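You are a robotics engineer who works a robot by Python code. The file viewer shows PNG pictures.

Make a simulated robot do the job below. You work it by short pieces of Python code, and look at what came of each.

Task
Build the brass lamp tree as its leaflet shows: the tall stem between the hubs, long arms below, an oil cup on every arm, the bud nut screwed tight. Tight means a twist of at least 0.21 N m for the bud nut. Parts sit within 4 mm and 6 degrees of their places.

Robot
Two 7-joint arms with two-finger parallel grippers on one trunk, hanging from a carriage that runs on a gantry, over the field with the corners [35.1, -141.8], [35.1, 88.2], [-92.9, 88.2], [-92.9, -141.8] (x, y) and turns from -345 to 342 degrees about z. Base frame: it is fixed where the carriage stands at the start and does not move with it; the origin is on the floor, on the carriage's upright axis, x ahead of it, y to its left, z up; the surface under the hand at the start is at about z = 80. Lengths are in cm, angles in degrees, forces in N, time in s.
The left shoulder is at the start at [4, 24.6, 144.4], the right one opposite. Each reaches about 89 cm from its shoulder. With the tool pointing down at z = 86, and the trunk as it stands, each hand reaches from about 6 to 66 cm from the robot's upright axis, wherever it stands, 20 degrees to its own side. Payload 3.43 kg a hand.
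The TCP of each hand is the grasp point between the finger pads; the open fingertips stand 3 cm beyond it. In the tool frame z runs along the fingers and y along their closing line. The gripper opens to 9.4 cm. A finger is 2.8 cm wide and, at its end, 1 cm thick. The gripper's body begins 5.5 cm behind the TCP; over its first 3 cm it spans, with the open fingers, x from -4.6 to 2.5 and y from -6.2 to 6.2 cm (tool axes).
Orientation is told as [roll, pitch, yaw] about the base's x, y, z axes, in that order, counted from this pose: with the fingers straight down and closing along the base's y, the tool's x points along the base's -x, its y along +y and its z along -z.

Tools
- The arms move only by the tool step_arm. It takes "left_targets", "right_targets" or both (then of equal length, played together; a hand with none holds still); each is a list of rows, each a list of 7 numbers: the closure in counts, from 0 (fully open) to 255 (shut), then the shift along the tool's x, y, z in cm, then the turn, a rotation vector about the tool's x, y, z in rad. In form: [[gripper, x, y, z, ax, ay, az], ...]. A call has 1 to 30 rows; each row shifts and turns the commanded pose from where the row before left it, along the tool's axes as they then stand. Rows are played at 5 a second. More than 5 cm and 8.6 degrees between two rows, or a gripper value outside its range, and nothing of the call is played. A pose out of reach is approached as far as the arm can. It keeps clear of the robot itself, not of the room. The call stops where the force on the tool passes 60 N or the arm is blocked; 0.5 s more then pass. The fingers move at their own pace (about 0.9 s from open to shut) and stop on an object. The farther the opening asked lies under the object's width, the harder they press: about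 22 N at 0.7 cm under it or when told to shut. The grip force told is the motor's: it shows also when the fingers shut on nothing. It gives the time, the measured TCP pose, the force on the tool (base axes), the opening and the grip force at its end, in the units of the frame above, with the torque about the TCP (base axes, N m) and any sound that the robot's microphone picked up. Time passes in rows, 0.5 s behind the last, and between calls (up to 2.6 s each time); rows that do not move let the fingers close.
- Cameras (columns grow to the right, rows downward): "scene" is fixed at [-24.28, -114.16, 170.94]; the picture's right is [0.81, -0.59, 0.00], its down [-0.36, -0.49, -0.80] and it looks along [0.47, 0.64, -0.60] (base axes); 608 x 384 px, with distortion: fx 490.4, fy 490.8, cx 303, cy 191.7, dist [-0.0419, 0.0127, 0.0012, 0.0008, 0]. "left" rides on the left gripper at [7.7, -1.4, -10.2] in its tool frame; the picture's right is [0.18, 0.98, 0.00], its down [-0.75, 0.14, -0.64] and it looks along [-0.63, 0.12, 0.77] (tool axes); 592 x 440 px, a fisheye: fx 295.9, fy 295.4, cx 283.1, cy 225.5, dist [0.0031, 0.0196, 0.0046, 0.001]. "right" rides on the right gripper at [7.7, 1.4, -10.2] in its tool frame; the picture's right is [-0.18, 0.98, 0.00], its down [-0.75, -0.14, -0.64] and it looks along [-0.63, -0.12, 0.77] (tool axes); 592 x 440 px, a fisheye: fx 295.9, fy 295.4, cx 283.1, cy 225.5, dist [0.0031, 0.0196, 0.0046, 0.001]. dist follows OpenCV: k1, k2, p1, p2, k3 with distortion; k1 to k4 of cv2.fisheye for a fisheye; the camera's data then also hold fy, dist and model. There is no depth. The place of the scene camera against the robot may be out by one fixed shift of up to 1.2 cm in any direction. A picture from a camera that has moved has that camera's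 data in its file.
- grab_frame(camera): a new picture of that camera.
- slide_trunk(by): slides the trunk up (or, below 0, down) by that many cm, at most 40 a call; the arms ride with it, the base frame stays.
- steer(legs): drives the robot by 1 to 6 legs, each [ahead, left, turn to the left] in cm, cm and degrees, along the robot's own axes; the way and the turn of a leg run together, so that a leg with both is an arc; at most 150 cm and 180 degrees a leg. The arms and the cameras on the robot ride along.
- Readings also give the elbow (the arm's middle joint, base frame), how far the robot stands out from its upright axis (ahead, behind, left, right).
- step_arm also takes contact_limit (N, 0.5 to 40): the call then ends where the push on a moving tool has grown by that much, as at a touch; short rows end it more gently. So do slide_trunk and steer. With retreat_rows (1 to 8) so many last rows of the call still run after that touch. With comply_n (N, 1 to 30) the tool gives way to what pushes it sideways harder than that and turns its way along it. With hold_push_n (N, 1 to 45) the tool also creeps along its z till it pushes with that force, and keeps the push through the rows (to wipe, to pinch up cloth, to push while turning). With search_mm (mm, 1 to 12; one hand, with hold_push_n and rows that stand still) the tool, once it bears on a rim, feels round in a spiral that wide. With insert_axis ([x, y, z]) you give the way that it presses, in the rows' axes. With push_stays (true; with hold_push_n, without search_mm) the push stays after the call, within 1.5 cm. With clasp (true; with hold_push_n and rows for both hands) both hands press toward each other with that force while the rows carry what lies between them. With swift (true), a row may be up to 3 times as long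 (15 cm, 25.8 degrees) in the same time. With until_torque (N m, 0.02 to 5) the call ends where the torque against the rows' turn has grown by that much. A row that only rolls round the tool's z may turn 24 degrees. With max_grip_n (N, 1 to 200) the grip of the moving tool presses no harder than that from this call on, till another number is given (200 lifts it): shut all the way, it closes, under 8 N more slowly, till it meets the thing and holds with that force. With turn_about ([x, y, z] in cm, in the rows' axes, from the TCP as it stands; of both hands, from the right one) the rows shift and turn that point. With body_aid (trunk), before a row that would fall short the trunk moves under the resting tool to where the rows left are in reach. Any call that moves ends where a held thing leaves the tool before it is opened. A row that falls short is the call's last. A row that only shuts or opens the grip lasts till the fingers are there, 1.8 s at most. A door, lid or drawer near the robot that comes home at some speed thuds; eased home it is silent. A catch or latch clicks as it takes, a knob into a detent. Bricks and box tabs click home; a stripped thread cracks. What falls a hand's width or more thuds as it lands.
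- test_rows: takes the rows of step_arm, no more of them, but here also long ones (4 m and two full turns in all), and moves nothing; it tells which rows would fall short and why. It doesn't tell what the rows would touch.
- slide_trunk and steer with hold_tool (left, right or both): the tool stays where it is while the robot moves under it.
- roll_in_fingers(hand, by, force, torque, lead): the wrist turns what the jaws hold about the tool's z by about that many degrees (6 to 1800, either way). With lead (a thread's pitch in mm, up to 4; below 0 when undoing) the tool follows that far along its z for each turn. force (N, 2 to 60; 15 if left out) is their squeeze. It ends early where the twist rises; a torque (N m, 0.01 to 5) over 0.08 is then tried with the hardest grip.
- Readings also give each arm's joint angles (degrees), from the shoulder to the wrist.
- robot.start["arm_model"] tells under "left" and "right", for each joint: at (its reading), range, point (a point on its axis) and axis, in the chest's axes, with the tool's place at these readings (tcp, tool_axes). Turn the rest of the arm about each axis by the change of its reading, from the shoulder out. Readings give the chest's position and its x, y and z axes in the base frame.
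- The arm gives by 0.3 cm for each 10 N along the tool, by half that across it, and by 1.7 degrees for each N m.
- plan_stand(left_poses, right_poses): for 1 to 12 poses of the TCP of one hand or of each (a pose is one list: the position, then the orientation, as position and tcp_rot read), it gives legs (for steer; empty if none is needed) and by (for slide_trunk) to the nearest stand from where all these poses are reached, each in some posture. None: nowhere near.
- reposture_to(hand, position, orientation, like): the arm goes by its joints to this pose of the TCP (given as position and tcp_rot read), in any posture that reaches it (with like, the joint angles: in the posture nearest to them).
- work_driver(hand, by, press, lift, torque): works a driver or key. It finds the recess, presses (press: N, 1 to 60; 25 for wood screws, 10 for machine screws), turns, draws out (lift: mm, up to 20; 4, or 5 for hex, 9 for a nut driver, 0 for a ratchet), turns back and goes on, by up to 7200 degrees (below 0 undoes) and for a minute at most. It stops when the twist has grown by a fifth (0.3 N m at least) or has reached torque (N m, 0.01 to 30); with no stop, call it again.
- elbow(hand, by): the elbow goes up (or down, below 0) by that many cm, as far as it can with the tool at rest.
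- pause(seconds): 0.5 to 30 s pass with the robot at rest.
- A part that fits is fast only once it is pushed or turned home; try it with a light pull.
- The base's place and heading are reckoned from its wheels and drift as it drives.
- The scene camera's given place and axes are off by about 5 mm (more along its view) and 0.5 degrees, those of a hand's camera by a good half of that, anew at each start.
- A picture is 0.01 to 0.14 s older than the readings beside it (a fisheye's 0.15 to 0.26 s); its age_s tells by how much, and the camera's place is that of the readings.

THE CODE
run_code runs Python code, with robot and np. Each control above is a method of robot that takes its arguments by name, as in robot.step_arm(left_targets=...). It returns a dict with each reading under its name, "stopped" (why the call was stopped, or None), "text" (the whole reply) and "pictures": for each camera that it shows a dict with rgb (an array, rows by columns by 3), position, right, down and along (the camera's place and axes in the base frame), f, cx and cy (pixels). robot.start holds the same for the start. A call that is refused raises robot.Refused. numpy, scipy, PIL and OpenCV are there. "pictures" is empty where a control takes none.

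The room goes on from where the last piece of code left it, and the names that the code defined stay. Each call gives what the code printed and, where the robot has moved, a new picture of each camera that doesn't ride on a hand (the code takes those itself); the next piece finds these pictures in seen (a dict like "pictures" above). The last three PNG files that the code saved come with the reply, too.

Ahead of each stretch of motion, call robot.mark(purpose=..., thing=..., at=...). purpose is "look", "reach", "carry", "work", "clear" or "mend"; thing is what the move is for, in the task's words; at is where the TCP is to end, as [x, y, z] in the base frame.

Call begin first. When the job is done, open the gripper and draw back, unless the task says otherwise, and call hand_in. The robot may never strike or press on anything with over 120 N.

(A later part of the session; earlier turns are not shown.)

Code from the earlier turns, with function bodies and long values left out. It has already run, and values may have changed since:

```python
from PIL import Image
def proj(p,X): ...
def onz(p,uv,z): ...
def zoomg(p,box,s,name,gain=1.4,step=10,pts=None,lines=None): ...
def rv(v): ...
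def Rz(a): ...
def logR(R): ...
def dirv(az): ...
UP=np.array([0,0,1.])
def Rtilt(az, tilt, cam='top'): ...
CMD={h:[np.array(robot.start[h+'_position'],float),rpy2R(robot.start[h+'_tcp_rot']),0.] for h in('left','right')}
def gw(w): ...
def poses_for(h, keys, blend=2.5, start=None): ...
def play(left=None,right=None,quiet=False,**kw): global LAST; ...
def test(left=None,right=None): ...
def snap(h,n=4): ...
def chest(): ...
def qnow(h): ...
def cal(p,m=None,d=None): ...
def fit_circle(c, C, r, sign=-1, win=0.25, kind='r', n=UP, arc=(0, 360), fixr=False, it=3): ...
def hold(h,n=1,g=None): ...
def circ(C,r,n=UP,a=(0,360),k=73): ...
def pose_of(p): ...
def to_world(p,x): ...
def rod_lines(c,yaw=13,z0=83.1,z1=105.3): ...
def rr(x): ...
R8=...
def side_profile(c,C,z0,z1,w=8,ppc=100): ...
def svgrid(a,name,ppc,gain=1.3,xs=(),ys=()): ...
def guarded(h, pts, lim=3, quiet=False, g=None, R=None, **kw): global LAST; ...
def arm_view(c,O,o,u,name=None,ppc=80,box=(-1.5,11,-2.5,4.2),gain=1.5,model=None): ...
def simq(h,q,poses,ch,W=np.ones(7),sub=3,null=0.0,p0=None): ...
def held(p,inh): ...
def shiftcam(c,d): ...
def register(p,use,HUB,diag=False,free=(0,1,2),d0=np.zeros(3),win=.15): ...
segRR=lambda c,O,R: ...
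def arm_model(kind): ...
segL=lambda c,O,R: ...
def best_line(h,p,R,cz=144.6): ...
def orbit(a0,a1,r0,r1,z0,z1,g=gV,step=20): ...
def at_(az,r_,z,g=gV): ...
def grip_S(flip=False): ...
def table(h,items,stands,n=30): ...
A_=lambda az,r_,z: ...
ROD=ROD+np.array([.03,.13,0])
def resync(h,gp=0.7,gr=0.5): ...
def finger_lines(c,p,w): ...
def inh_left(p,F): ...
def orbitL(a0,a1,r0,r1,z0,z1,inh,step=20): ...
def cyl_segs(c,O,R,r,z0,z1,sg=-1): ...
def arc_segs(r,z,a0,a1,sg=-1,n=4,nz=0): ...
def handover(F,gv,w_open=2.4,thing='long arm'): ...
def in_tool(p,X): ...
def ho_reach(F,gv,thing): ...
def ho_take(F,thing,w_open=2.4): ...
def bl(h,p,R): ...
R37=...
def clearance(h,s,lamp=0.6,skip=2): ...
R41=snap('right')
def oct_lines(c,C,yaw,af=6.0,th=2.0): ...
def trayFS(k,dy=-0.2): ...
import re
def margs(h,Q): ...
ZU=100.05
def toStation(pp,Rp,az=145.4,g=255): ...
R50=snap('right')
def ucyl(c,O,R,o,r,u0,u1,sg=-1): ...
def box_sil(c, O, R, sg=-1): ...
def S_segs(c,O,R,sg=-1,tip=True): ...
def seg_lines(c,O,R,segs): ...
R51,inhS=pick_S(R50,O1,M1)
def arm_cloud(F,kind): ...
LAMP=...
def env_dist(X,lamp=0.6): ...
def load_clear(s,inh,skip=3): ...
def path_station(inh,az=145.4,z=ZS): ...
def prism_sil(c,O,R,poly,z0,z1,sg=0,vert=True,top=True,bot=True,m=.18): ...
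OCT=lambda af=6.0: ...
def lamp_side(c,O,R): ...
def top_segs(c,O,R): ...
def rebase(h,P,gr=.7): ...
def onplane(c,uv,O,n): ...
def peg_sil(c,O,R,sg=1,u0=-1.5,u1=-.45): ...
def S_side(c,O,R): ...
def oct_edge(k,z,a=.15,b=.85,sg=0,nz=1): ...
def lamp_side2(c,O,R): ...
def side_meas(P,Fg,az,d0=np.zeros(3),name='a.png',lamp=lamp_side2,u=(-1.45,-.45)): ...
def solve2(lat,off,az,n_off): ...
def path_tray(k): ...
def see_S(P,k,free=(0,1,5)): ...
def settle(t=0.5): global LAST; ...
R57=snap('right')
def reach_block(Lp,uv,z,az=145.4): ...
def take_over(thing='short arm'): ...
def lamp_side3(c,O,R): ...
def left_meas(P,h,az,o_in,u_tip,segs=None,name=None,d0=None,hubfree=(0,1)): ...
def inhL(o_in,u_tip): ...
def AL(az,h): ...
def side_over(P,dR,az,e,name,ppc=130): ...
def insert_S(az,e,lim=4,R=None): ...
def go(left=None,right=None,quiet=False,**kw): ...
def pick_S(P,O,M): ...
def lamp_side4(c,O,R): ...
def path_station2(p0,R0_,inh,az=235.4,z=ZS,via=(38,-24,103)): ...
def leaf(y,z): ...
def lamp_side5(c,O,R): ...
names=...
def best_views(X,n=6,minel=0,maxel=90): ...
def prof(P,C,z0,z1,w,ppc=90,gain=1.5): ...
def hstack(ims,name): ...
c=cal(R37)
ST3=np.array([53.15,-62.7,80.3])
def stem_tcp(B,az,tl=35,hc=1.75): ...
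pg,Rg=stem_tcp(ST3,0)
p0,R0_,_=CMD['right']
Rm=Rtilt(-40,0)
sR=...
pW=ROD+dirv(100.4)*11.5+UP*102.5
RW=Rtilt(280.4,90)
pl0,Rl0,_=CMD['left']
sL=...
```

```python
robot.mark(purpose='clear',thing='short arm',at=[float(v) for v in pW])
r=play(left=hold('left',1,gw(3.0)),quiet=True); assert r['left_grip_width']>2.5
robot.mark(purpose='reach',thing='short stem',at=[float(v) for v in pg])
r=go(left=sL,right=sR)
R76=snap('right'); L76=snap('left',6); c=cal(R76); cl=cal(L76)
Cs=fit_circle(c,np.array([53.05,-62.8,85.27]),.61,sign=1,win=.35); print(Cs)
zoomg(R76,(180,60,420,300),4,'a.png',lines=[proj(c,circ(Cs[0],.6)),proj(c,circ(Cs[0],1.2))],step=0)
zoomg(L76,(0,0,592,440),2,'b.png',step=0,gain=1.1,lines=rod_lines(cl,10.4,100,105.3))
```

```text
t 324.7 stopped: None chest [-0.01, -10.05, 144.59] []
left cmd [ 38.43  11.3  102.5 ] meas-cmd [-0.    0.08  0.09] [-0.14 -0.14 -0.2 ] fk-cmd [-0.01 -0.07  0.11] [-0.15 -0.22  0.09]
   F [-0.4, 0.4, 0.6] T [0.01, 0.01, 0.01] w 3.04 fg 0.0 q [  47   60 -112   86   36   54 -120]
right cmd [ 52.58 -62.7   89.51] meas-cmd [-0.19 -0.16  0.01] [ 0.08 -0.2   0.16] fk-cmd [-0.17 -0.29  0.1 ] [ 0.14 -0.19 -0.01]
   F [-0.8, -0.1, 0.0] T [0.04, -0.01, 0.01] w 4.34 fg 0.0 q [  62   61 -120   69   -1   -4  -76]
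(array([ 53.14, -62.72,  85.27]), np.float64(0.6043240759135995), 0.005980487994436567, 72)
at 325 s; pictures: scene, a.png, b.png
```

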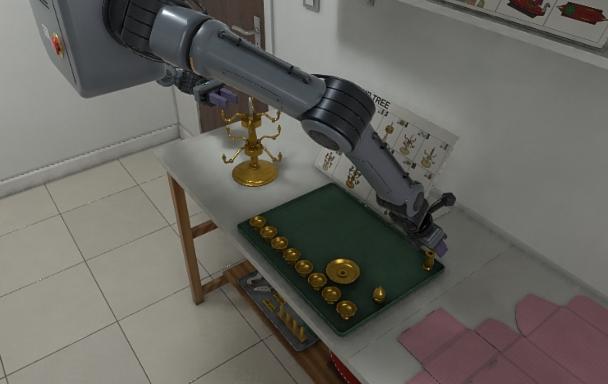

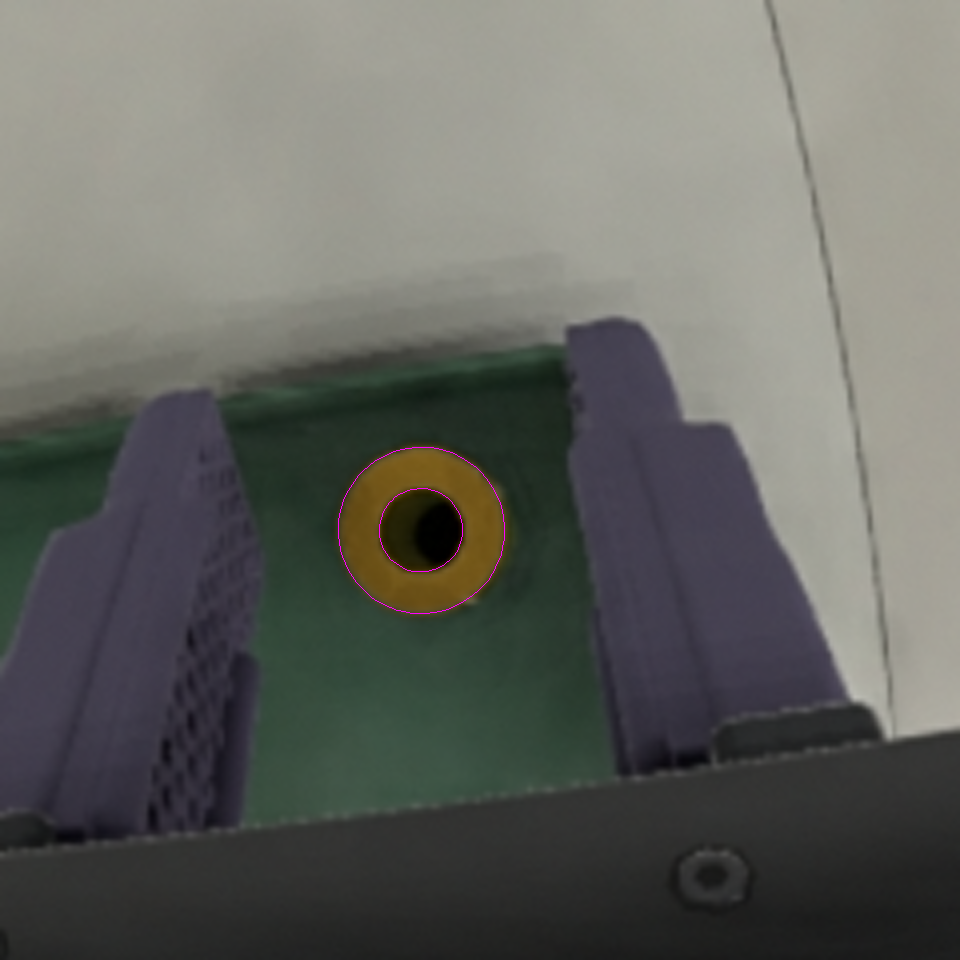

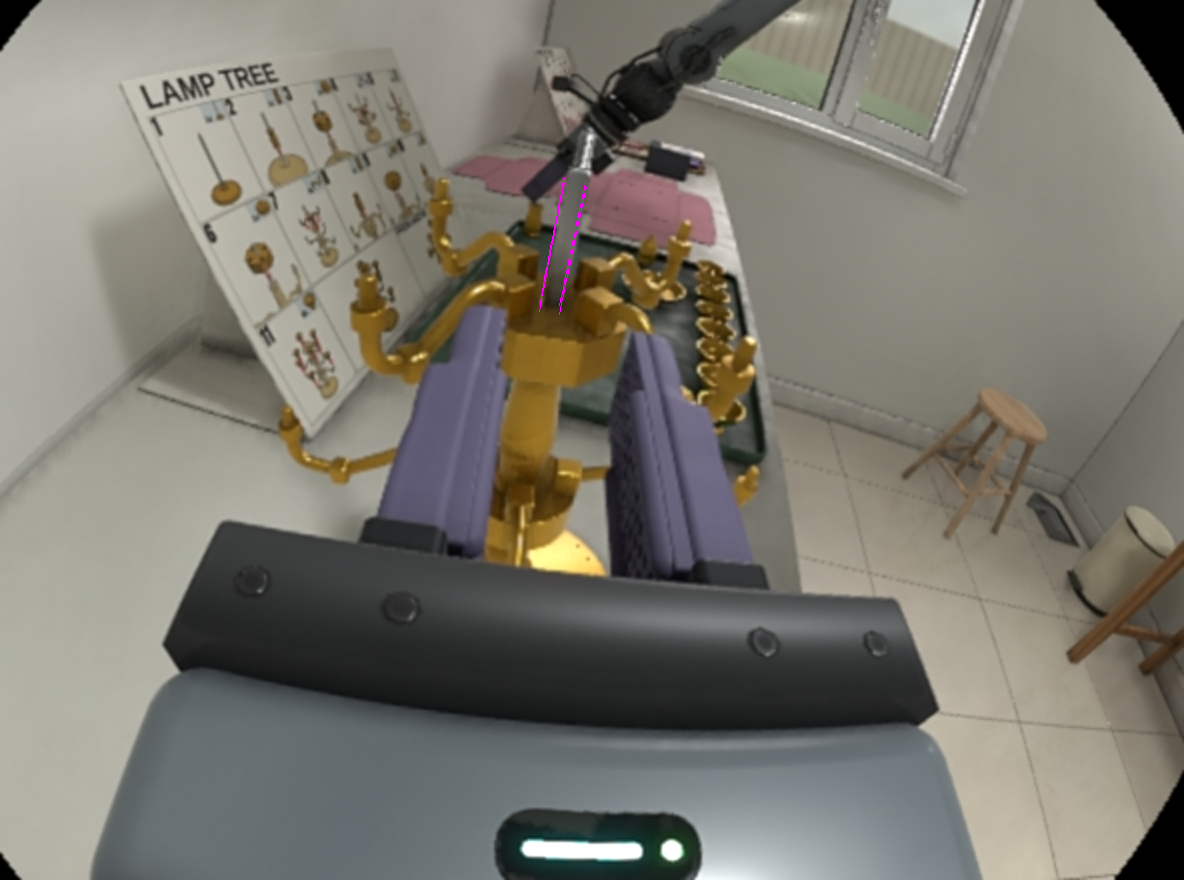

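```python
rebase('right',R76)
pg,Rg=stem_tcp(np.r_[Cs[0][:2],80.3],0,hc=1.7)
robot.mark(purpose='reach',thing='short stem',at=[float(v) for v in pg])
r=play(right=poses_for('right',[(pg+UP*1.5,Rg,None,1.5),(pg,Rg,None,1.)],blend=1.5))
r=go(right=hold('right',1,255))
R77=snap('right'); c=cal(R77)
Cs2=fit_circle(c,Cs[0],.61,sign=1,win=.3); print(Cs2)
t,R=pose_of(R77); inhT=(in_tool(R77,Cs2[0]),R.T@np.eye(3)); print(inhT[0])
zoomg(R77,(180,60,420,300),4,'a.png',lines=[proj(c,circ(Cs2[0],.6)),proj(c,circ(Cs2[0],1.2)),proj(c,circ(Cs2[0]-UP*4.97,.6))],step=0)
```

```text
t 326.0 stopped: None chest [-0.01, -10.05, 144.59] []
right cmd [ 52.56 -62.72  85.26] meas-cmd [-0.05 -0.04 -0.04] [ 0.08 -0.2   0.06] fk-cmd [ 0.01 -0.19  0.06] [ 0.01 -0.21 -0.02]
   F [0.5, -0.2, 0.2] T [0.02, -0.02, -0.01] w 4.34 fg 0.2 q [  56   54 -118   58    3   -2  -74]
t 327.5 stopped: None chest [-0.01, -10.04, 144.59] []
right cmd [ 52.56 -62.72  85.26] meas-cmd [-0.07  0.   -0.01] [-0.33 -0.   -0.03] fk-cmd [-0.02 -0.02 -0.01] [-0.31  0.1  -0.02]
   F [0.1, -0.2, 0.5] T [0.0, -0.02, -0.02] w 2.51 fg 21.4 q [  56   54 -119   58    3   -2  -74]
(array([ 52.99, -62.7 ,  85.27]), np.float64(0.609104708440957), 0.005233754835862137, 72)
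[ 0.37 -0.04  0.22]
at 328 s; pictures: scene, a.png
```

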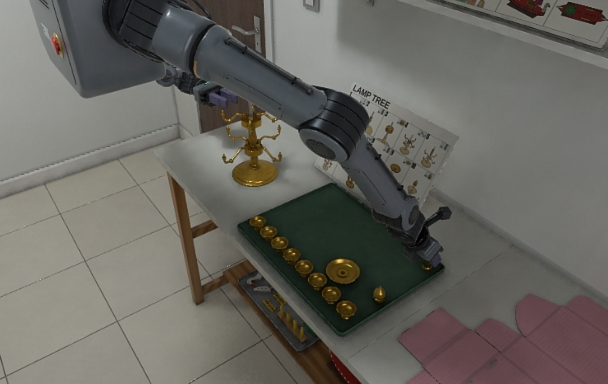

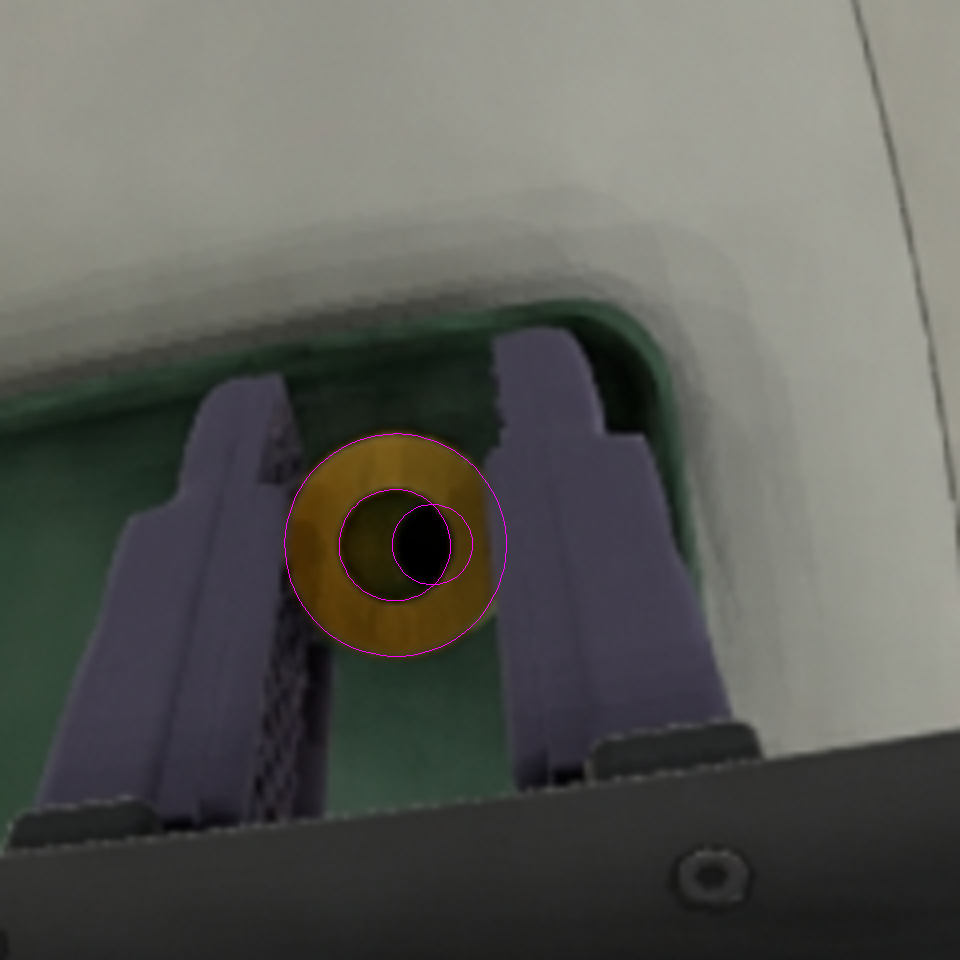

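```python
rebase('right',R77)
RODR=np.array([40.43,-.13,0])
Rt=Rz(10.4)@pose_of(R77)[1]; pt=RODR+UP*(107.8+4.97)-Rt@inhT[0]
p0,R0_,_=CMD['right']
s=poses_for('right',[(p0+UP*4,None,None,2.5),(np.array([45,-48,100]),Rtilt(8,40),None),(np.array([40.5,-15,114.5]),Rt,None),(pt+UP*1.8+np.array([0,-2,0]),Rt,None),(pt,Rt,None,1.5)])
t_=test(right=s); c1=clearance('right',s); print(margs('right',simq('right',qnow('right'),s,chest())))
for p,R,g in s[-8:]: print((p+R@inhT[0]-UP*4.97-RODR).round(1),end=' ')
assert 'every row' in t_['text'] and c1>.5
robot.mark(purpose='carry',thing='short stem',at=[float(v) for v in pt])
r=go(right=s)
R78=snap('right'); L78=snap('left'); c=cal(R78); cl=cal(L78)
Ct=to_world(R78,inhT[0]); print(Ct)
zoomg(R78,(240,160,330,240),10,'a.png',lines=[proj(c,circ(Ct,.6)),proj(c,circ(Ct-UP*4.97,.6)),proj(c,circ(np.r_[Ct[:2],107.03],.3))],step=0)
a,ex=side_profile(cl,ROD,99,111.5,w=8,ppc=80); svgrid(a,'b.png',80,xs=(2.8,3.6,4.4,5.2),ys=(111.5-107.03,111.5-105.3,111.5-100.05)); print(ex)
```

```text
test n=23: every row is in reach
right min clearance 7.6 row 0 point 10 [ 45.6 -62.7  87.6] end q [  91.   -8. -107.  105.  -82.  -37.   15.    0.]
0.11664523754016898
[  0.9 -17.4 108.3] [  0.5 -13.5 109.2] [  0.3  -9.6 109.6] [  0.1  -5.6 109.5] [  0.   -2.7 109.2] [  0.   -0.9 108.6] [  0.   -0.2 108. ] [  0.   -0.  107.8] t 333.0 stopped: None chest [0.02, -9.82, 144.76] []
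right cmd [ 40.02  -0.25 112.74] meas-cmd [0.19 0.12 0.32] [ 0.26  0.06 -0.32] fk-cmd [0.16 0.13 0.22] [ 0.22  0.16 -0.39]
   F [0.0, 1.0, -1.0] T [0.01, 0.01, 0.01] w 2.51 fg 22.0 q [ 103  -13 -116  107  -71  -29   20]
[ 40.64  -0.05 113.  ]
[-0.99 -0.12  0.  ]
at 333 s; pictures: scene, a.png, b.png
```

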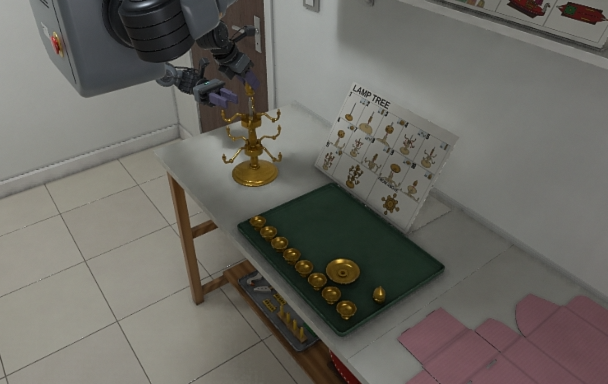

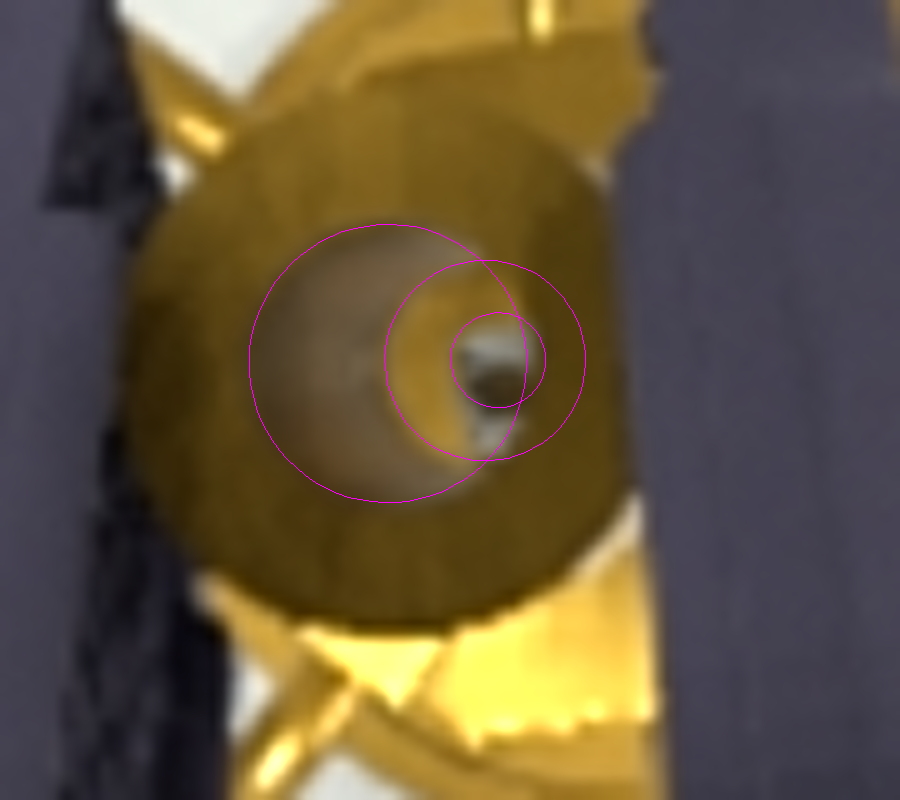

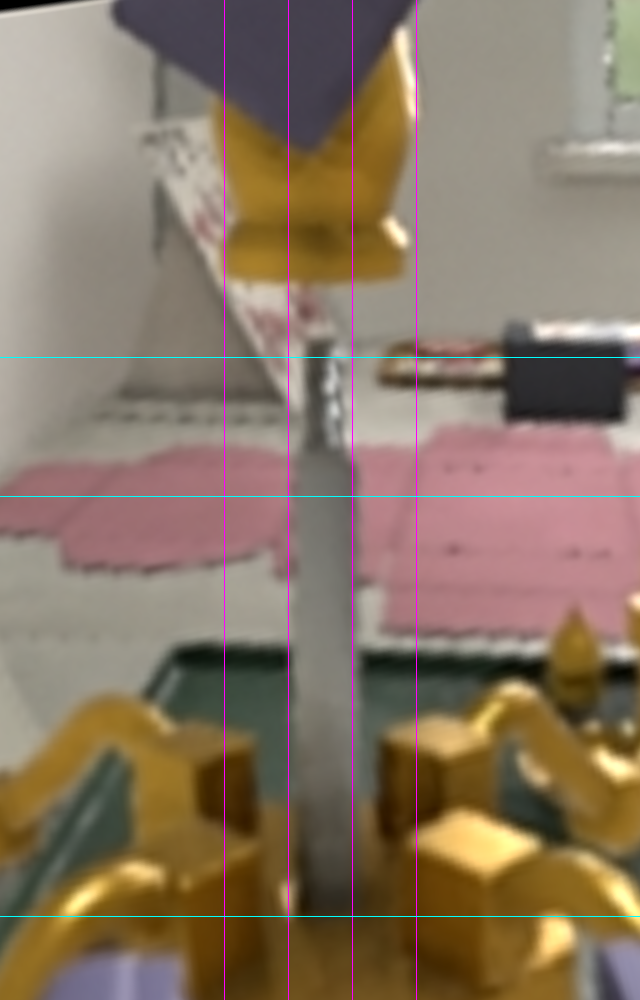

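```python
d=-0.15*dirv(8)
robot.mark(purpose='carry',thing='short stem',at=[float(v) for v in CMD['right'][0]+d-UP*7.75])
r=guarded('right',[(d-UP*.4,.2),(d-UP*1.8,.35),(d-UP*2.8,.1),(d-UP*5.0,.3)],lim=4)
if not r['stopped']:
    r=guarded('right',[(-UP*2.3,.35),(-UP*3.4,.1)],lim=4)
settle(); R79=snap('right'); L79=snap('left'); c=cal(R79); cl=cal(L79)
Ct=to_world(R79,inhT[0]); print(Ct)
zoomg(R79,(200,120,370,280),5,'a.png',step=0)
a,ex=side_profile(cl,ROD,98,110.5,w=8,ppc=80); svgrid(a,'b.png',80,xs=(2.8,5.2),ys=(110.5-107.25,110.5-105.25,110.5-100.25))
```

```text
t 338.1 stopped: None chest [-0.0, -9.82, 144.78] []
right cmd [ 39.87  -0.27 107.74] meas-cmd [0.18 0.03 0.31] [ 0.4   0.19 -0.41] fk-cmd [0.22 0.14 0.35] [ 0.35  0.13 -0.33]
   F [-1.3, 1.7, -1.1] T [0.02, 0.05, -0.01] w 2.51 fg 22.0 q [  95  -13 -120  102  -69  -35   17]
moved [-0.15 -0.02 -5.  ] of [-0.15 -0.02 -5.  ]
t 342.0 stopped: stopped in row 17 (right hand): the force on the tool changed by as much as was asked; the commanded pose now lies on the row's line, as far along as the tool got chest [0.01, -9.83, 144.83] []
right cmd [ 39.87  -0.27 105.06] meas-cmd [ 0.13 -0.06  0.03] [ 0.4   0.19 -0.31] fk-cmd [ 0.11  0.09 -0.05] [ 0.28  0.11 -0.33]
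   F [0.4, 0.8, 0.0] T [0.07, -0.01, 0.0] w 2.51 fg 21.8 q [  89  -12 -120   99  -68  -40   13]
moved [ 0.    0.   -2.68] of [-0.  -0.  -3.4]
[ 40.37  -0.15 105.07]
at 343 s; pictures: scene, a.png, b.png
```

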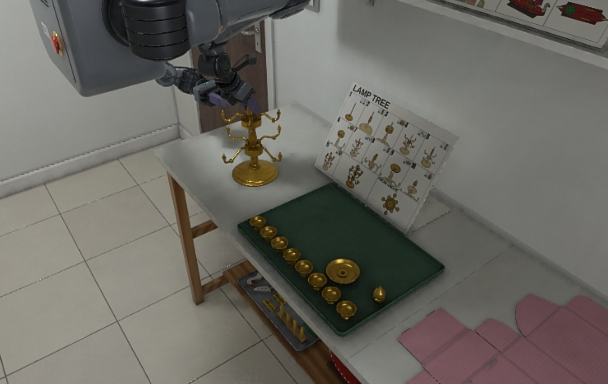

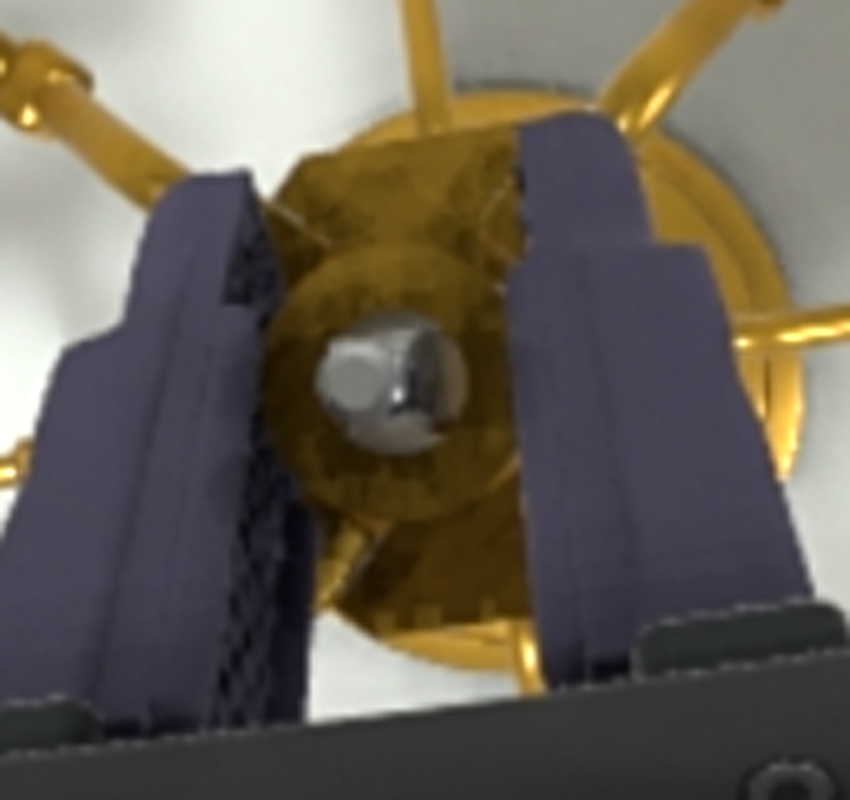

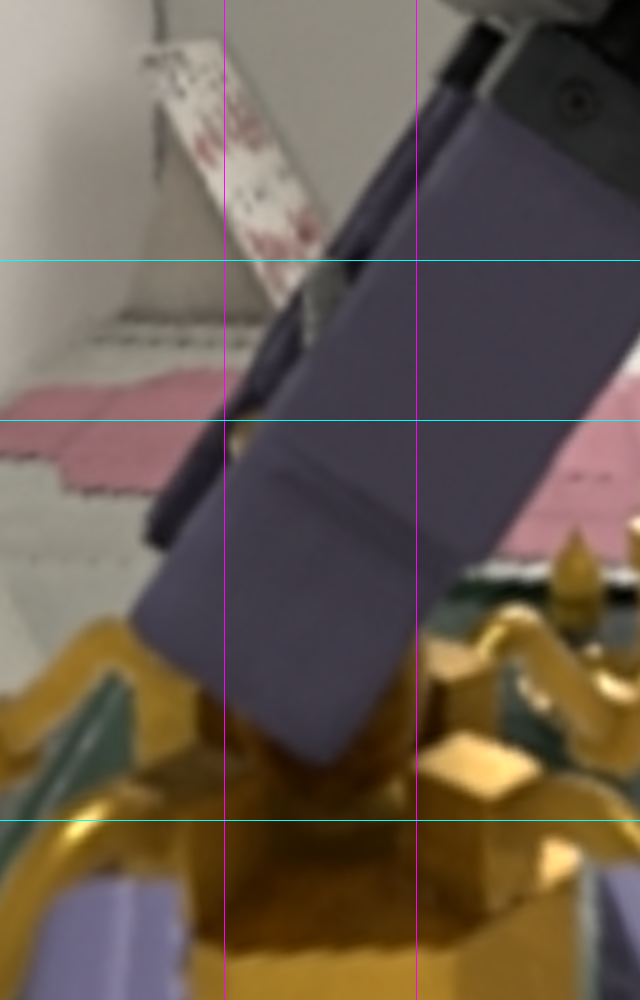

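```python
def ring_fit(views,C,r,z_try,sign=-1,kind='r',arc=(0,360),win=.3):
    out=[]
    for z in z_try:
        res=[fit_circle(cal(P),np.r_[onz(cal(P),proj(cal(P),C),z)[:2],z],r,sign=sign,kind=kind,arc=arc,win=win) for P in views]
        print(z,[(x[0][:2].round(2),round(float(x[1]),3),round(x[2],3)) for x in res])
ring_fit([R50,R51,R57],np.array([33.9,-51.75,81.0]),.6,[81.0],sign=1)
ring_fit([R50,R51,R57],np.array([33.9,-51.75,81.8]),4.15,[81.5,81.8,82.1])
```

```text
81.0 [(array([ 33.87, -51.78]), 0.6, 0.005), (array([ 33.82, -51.75]), 0.604, 0.005), (array([ 33.85, -51.74]), 0.596, 0.009)]
81.5 [(array([ 33.77, -51.87]), 4.285, 0.006), (array([ 33.69, -51.87]), 4.308, 0.006), (array([ 33.69, -51.82]), 4.283, 0.008)]
81.8 [(array([ 33.91, -51.73]), 4.204, 0.006), (array([ 33.87, -51.7 ]), 4.203, 0.005), (array([ 33.94, -51.69]), 4.202, 0.008)]
82.1 [(array([ 34.06, -51.6 ]), 4.123, 0.006), (array([ 34.05, -51.53]), 4.099, 0.005), (array([ 34.19, -51.56]), 4.122, 0.008)]
at 343 s; pictures: none, as the robot has not moved
```

```python
resync('right')
DISH=np.array([33.86,-51.75,80.3])
def dish_tcp(B,az): 
    p,R=stem_tcp(B,az,hc=.32); return p-dirv(az)*.4,R
pg,Rg=dish_tcp(DISH,0); p0,R0_,_=CMD['right']
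s=poses_for('right',[(p0-R0_[:,2]*2.0+UP*4.5,None,None,2.0),(np.array([35.5,-12,111]),None,gw(7)),(np.array([33.5,-44,96]),Rg,0),(pg+UP*5.5,Rg,None),(pg+UP*2.5,Rg,None,2.0)],start=(p0,R0_,gw(4.4)))
t_=test(right=s); c1=clearance('right',s); print(margs('right',simq('right',qnow('right'),s,chest())))
for p,R,g in s[:7]: print((p+3*R[:,2]-1.4*R[:,0]-RODR).round(1),end=' ')
assert 'every row' in t_['text'] and c1>.5
robot.mark(purpose='clear',thing='short stem',at=[float(v) for v in p0+UP*5])
r=play(right=hold('right',1,gw(4.4)),quiet=True); assert r['right_grip_width']>3.8
robot.mark(purpose='reach',thing='dish',at=[float(v) for v in pg])
r=go(right=s)
R80=snap('right'); L80=snap('left',6); c=cal(R80); cl=cal(L80)
Cd=fit_circle(c,DISH+UP*.7,.6,sign=1,win=.35); Cr=fit_circle(c,DISH+UP*1.45,4.2,win=.35); print(Cd,Cr)
zoomg(R80,(130,60,470,300),3,'a.png',lines=[proj(c,circ(Cd[0],.6)),proj(c,circ(Cr[0],Cr[1]))],step=0)
a,ex=side_profile(cl,ROD,98,110.5,w=8,ppc=80); svgrid(a,'b.png',80,xs=(2.8,5.2),ys=(110.5-107.25,110.5-105.25,110.5-100.25))
```

```text
test n=21: every row is in reach
right min clearance 5.1 row 0 point 2 [ 33.6   4.9 108.6] end q [  63.   64. -146.   99.   28.  -31.  -82.    0.]
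0.11098680253033422
[ -0.   -0.  102.2] [ -0.2  -0.1 103.4] [ -0.5  -0.1 105.2] [ -1.   -0.8 106.8] [ -1.8  -3.  107.7] [ -2.9  -6.6 107.8] [ -3.8 -10.6 107.4] t 348.6 stopped: None chest [0.04, -9.92, 144.69] []
right cmd [ 32.89 -51.75  86.38] meas-cmd [ 0.12 -0.11  0.07] [-0.16  0.3   0.09] fk-cmd [ 0.18 -0.12 -0.03] [-0.09  0.39  0.29]
   F [0.3, -0.3, 0.6] T [-0.01, 0.0, -0.01] w 9.19 fg 0.1 q [  48   70 -125  100   22  -29  -89]
(array([ 33.9 , -51.71,  81.  ]), np.float64(0.5890554030112515), 0.010756157401038635, 72) (array([ 33.91, -51.71,  81.75]), np.float64(4.210674668092743), 0.008691709231077205, 72)
at 349 s; pictures: scene, a.png, b.png
```

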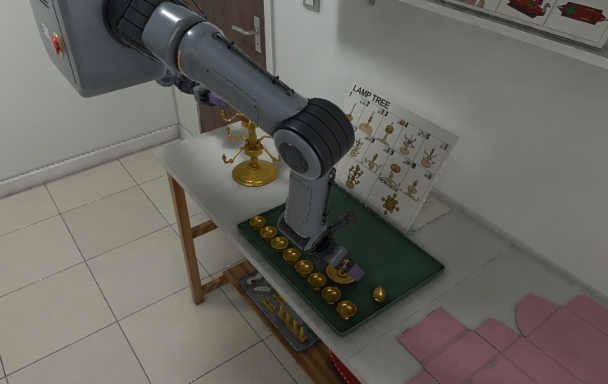

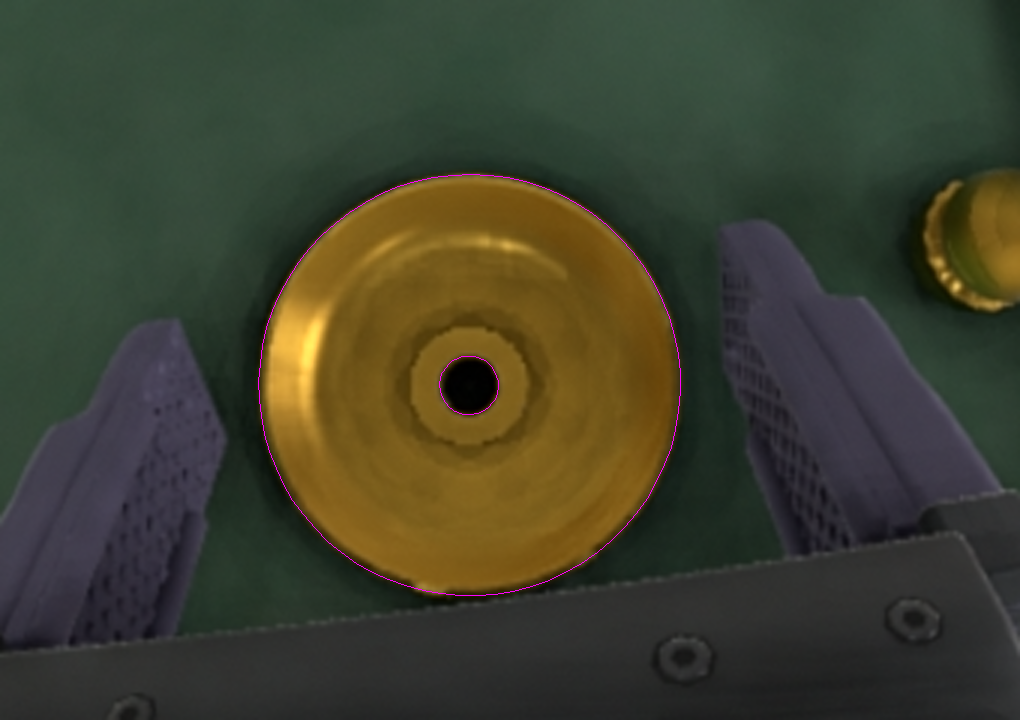

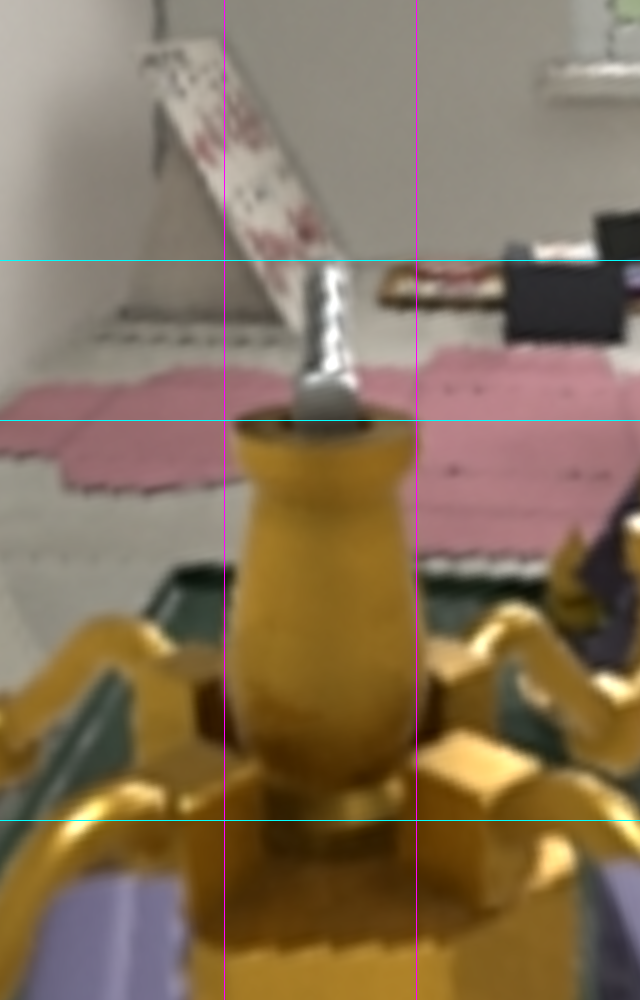

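```python
rebase('right',R80)
pg,Rg=dish_tcp(np.r_[Cd[0][:2],80.3],0)
robot.mark(purpose='reach',thing='dish',at=[float(v) for v in pg])
r=play(right=poses_for('right',[(pg+UP*1.7,Rg,None,.8),(pg,Rg,None,.5)],blend=1.0),contact_limit=4)
assert not r['stopped']
r=go(right=hold('right',1,255))
R81=snap('right'); c=cal(R81)
Cd2=fit_circle(c,Cd[0],.6,sign=1,win=.3); Cr2=fit_circle(c,Cr[0],4.2,win=.3); print(Cd2,Cr2)
t,R=pose_of(R81); inhD=(in_tool(R81,Cd2[0]),R.T@np.eye(3)); print(inhD[0])
zoomg(R81,(130,60,470,300),3,'a.png',lines=[proj(c,circ(Cd2[0],.6)),proj(c,circ(Cr2[0],Cr2[1]))],step=0)
```

```text
t 350.4 stopped: None chest [0.04, -9.92, 144.69] []
right cmd [ 32.93 -51.71  83.88] meas-cmd [-0.21  0.12  0.11] [-0.  -0.3 -0. ] fk-cmd [-0.15  0.07 -0.05] [ 0.05 -0.11  0.  ]
   F [0.0, -0.7, 0.0] T [-0.01, 0.01, 0.03] w 9.19 fg 0.1 q [  45   66 -124   95   25  -28  -88]
t 352.2 stopped: None chest [0.04, -9.92, 144.69] []
right cmd [ 32.93 -51.71  83.88] meas-cmd [-0.24  0.11  0.1 ] [ 0.08 -0.3   0.06] fk-cmd [-0.12  0.02 -0.06] [ 0.03 -0.13  0.04]
   F [-0.5, 0.6, 0.2] T [0.0, 0.02, -0.02] w 8.4 fg 21.8 q [  45   66 -124   95   25  -28  -88]
(array([ 34.  , -51.65,  81.  ]), np.float64(0.5973681055197344), 0.009689196093656427, 72) (array([ 34.07, -51.68,  81.75]), np.float64(4.147116154343376), 0.02187972455073517, 70)
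[-0.71 -0.04  3.02]
at 352 s; pictures: scene, a.png
```

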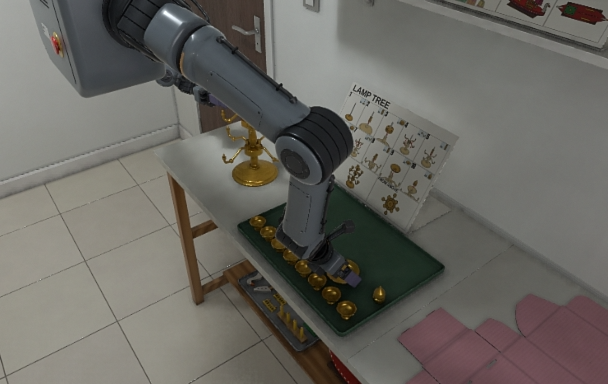

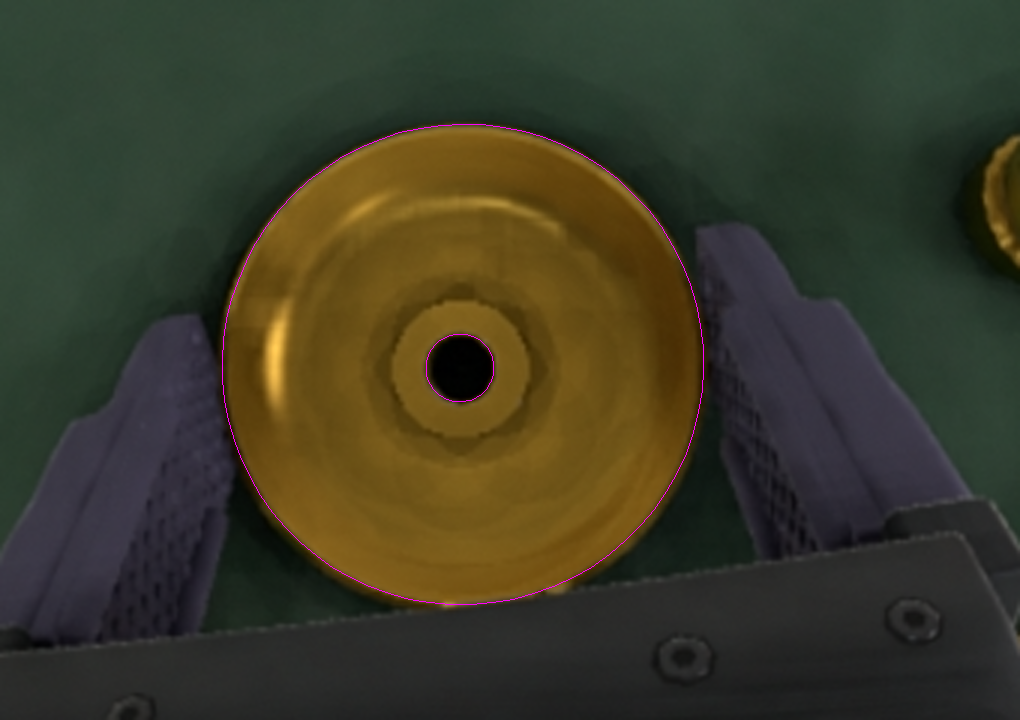

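```python
rebase('right',R81)
RODR=np.array([40.38,-.15,0])
Rt=Rz(10.4)@pose_of(R81)[1]; pt=RODR+UP*(107.7+.7)-Rt@inhD[0]
p0,R0_,_=CMD['right']
s=poses_for('right',[(p0+UP*4,None,None,2.0),(np.array([35.5,-40,101]),None,None,3.6),(np.array([38.5,-14,113]),Rt,None,3.6),(pt+UP*1.6+np.array([0,-2,0]),Rt,None,3.6),(pt,Rt,None,1.5)])
t_=test(right=s); c1=clearance('right',s); print(margs('right',simq('right',qnow('right'),s,chest())))
for p,R,g in s[-9:]: print((p+R@inhD[0]-UP*.7-RODR).round(1),end=' ')
assert 'every row' in t_['text'] and c1>.5
robot.mark(purpose='carry',thing='dish',at=[float(v) for v in pt])
r=go(right=s)
R82=snap('right'); L82=snap('left'); c=cal(R82); cl=cal(L82)
Ct=to_world(R82,inhD[0]); print(Ct)
zoomg(R82,(240,140,330,220),10,'a.png',lines=[proj(c,circ(Ct,.6)),proj(c,circ(Ct-UP*.7,.6)),proj(c,circ(np.r_[Ct[:2],107.03],.3))],step=0)
a,ex=side_profile(cl,ROD,103,111.5,w=11,ppc=90); svgrid(a,'b.png',90,xs=(1.37,5.57,9.77),ys=(111.5-107.25,111.5-105.25)); print(ex)
```

```text
test n=23: every row is in reach
right min clearance 6.2 row 0 point 10 [ 25.9 -51.7  86.2] end q [  89.   -8. -108.  105.  -82.  -40.   16.    0.]
0.05811193458637831
[ -1.3 -18.8 107. ] [ -1.  -15.6 108.3] [ -0.7 -12.3 109.1] [ -0.4  -8.8 109.4] [ -0.2  -5.4 109.3] [ -0.1  -2.7 109. ] [ -0.   -1.  108.4] [  0.   -0.2 107.9] [  0.   -0.  107.7] t 357.8 stopped: None chest [-0.06, -9.95, 145.0] []
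right cmd [ 39.25  -0.4  111.28] meas-cmd [ 0.09  0.14 -0.04] [-0.02 -0.11 -0.32] fk-cmd [ 0.16 -0.04 -0.04] [-0.03 -0.15 -0.37]
   F [0.9, -0.3, -0.8] T [0.0, -0.04, 0.0] w 8.4 fg 22.2 q [  99  -13 -117  106  -72  -33   21]
[ 40.5   -0.16 108.38]
[-0.99 -0.12  0.  ]
at 358 s; pictures: scene, a.png, b.png
```

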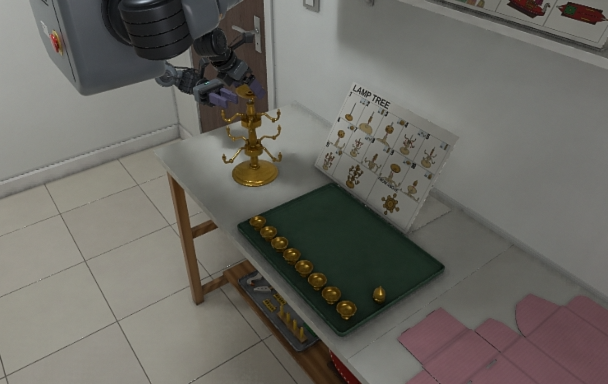

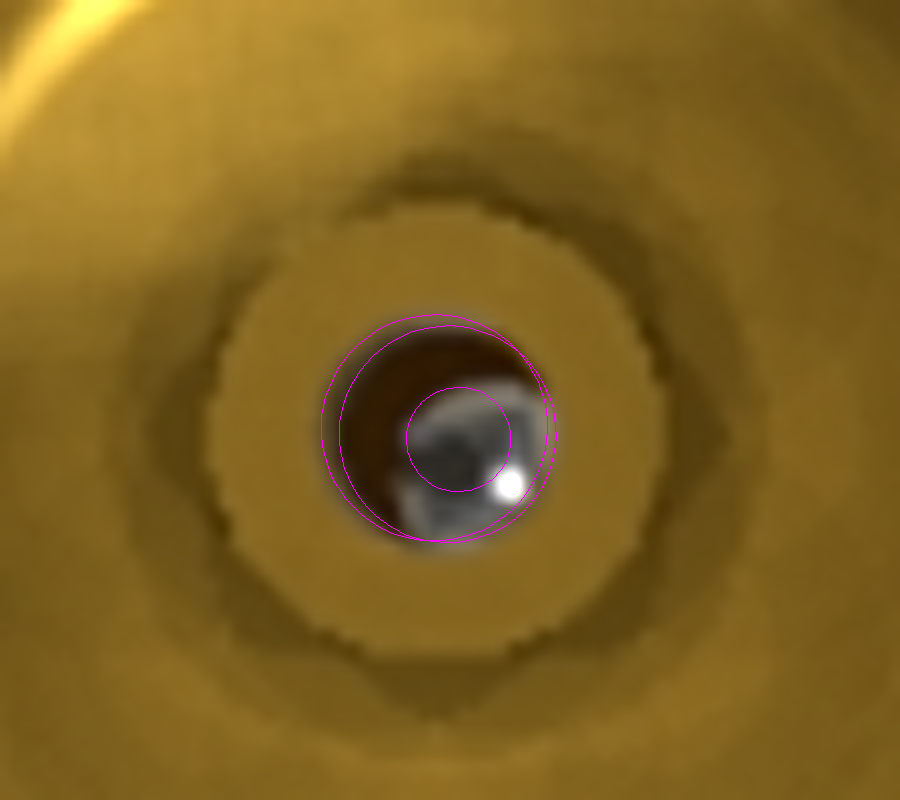

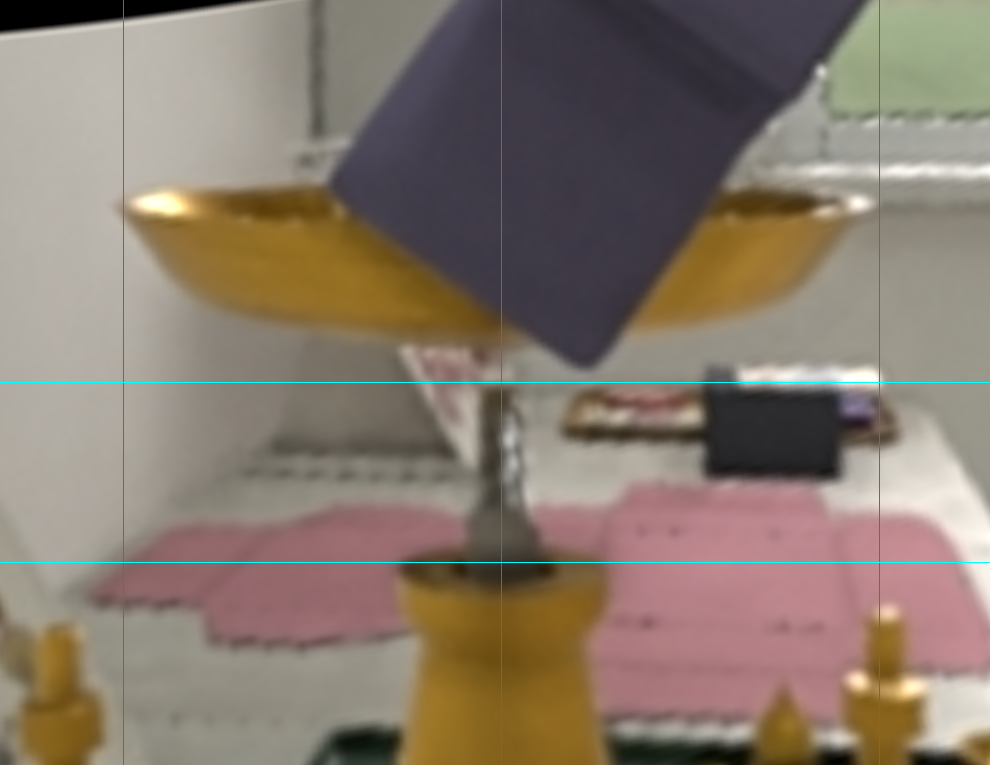

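```python
d=-0.085*dirv(8)+0.015*dirv(100)
robot.mark(purpose='carry',thing='dish',at=[float(v) for v in CMD['right'][0]+d-UP*2.65])
r=guarded('right',[(d-UP*.3,.15),(d-UP*1.7,.35),(d-UP*3.1,.1)],lim=3)
settle(); R83=snap('right'); L83=snap('left'); c=cal(R83); cl=cal(L83)
Ct=to_world(R83,inhD[0]); print(Ct)
zoomg(R83,(240,140,330,220),10,'a.png',step=0)
a,ex=side_profile(cl,ROD,101,109.5,w=11,ppc=90); svgrid(a,'b.png',90,xs=(1.37,5.57,9.77),ys=(109.5-107.25,109.5-105.25))
```

```text
t 361.9 stopped: stopped in row 18 (right hand): the force on the tool changed by as much as was asked; the commanded pose now lies on the row's line, as far along as the tool got chest [-0.06, -9.95, 145.0] []
right cmd [ 39.16  -0.39 108.61] meas-cmd [0.13 0.07 0.03] [ 0.02 -0.3  -0.32] fk-cmd [ 0.1   0.1  -0.05] [ 0.09 -0.2  -0.39]
   F [0.1, 0.3, 0.4] T [-0.02, -0.02, -0.02] w 8.4 fg 22.1 q [  96  -14 -120  104  -69  -35   20]
moved [-0.09  0.   -2.67] of [-0.09  0.   -3.1 ]
[ 40.41  -0.1  105.73]
at 362 s; pictures: scene, a.png, b.png
```

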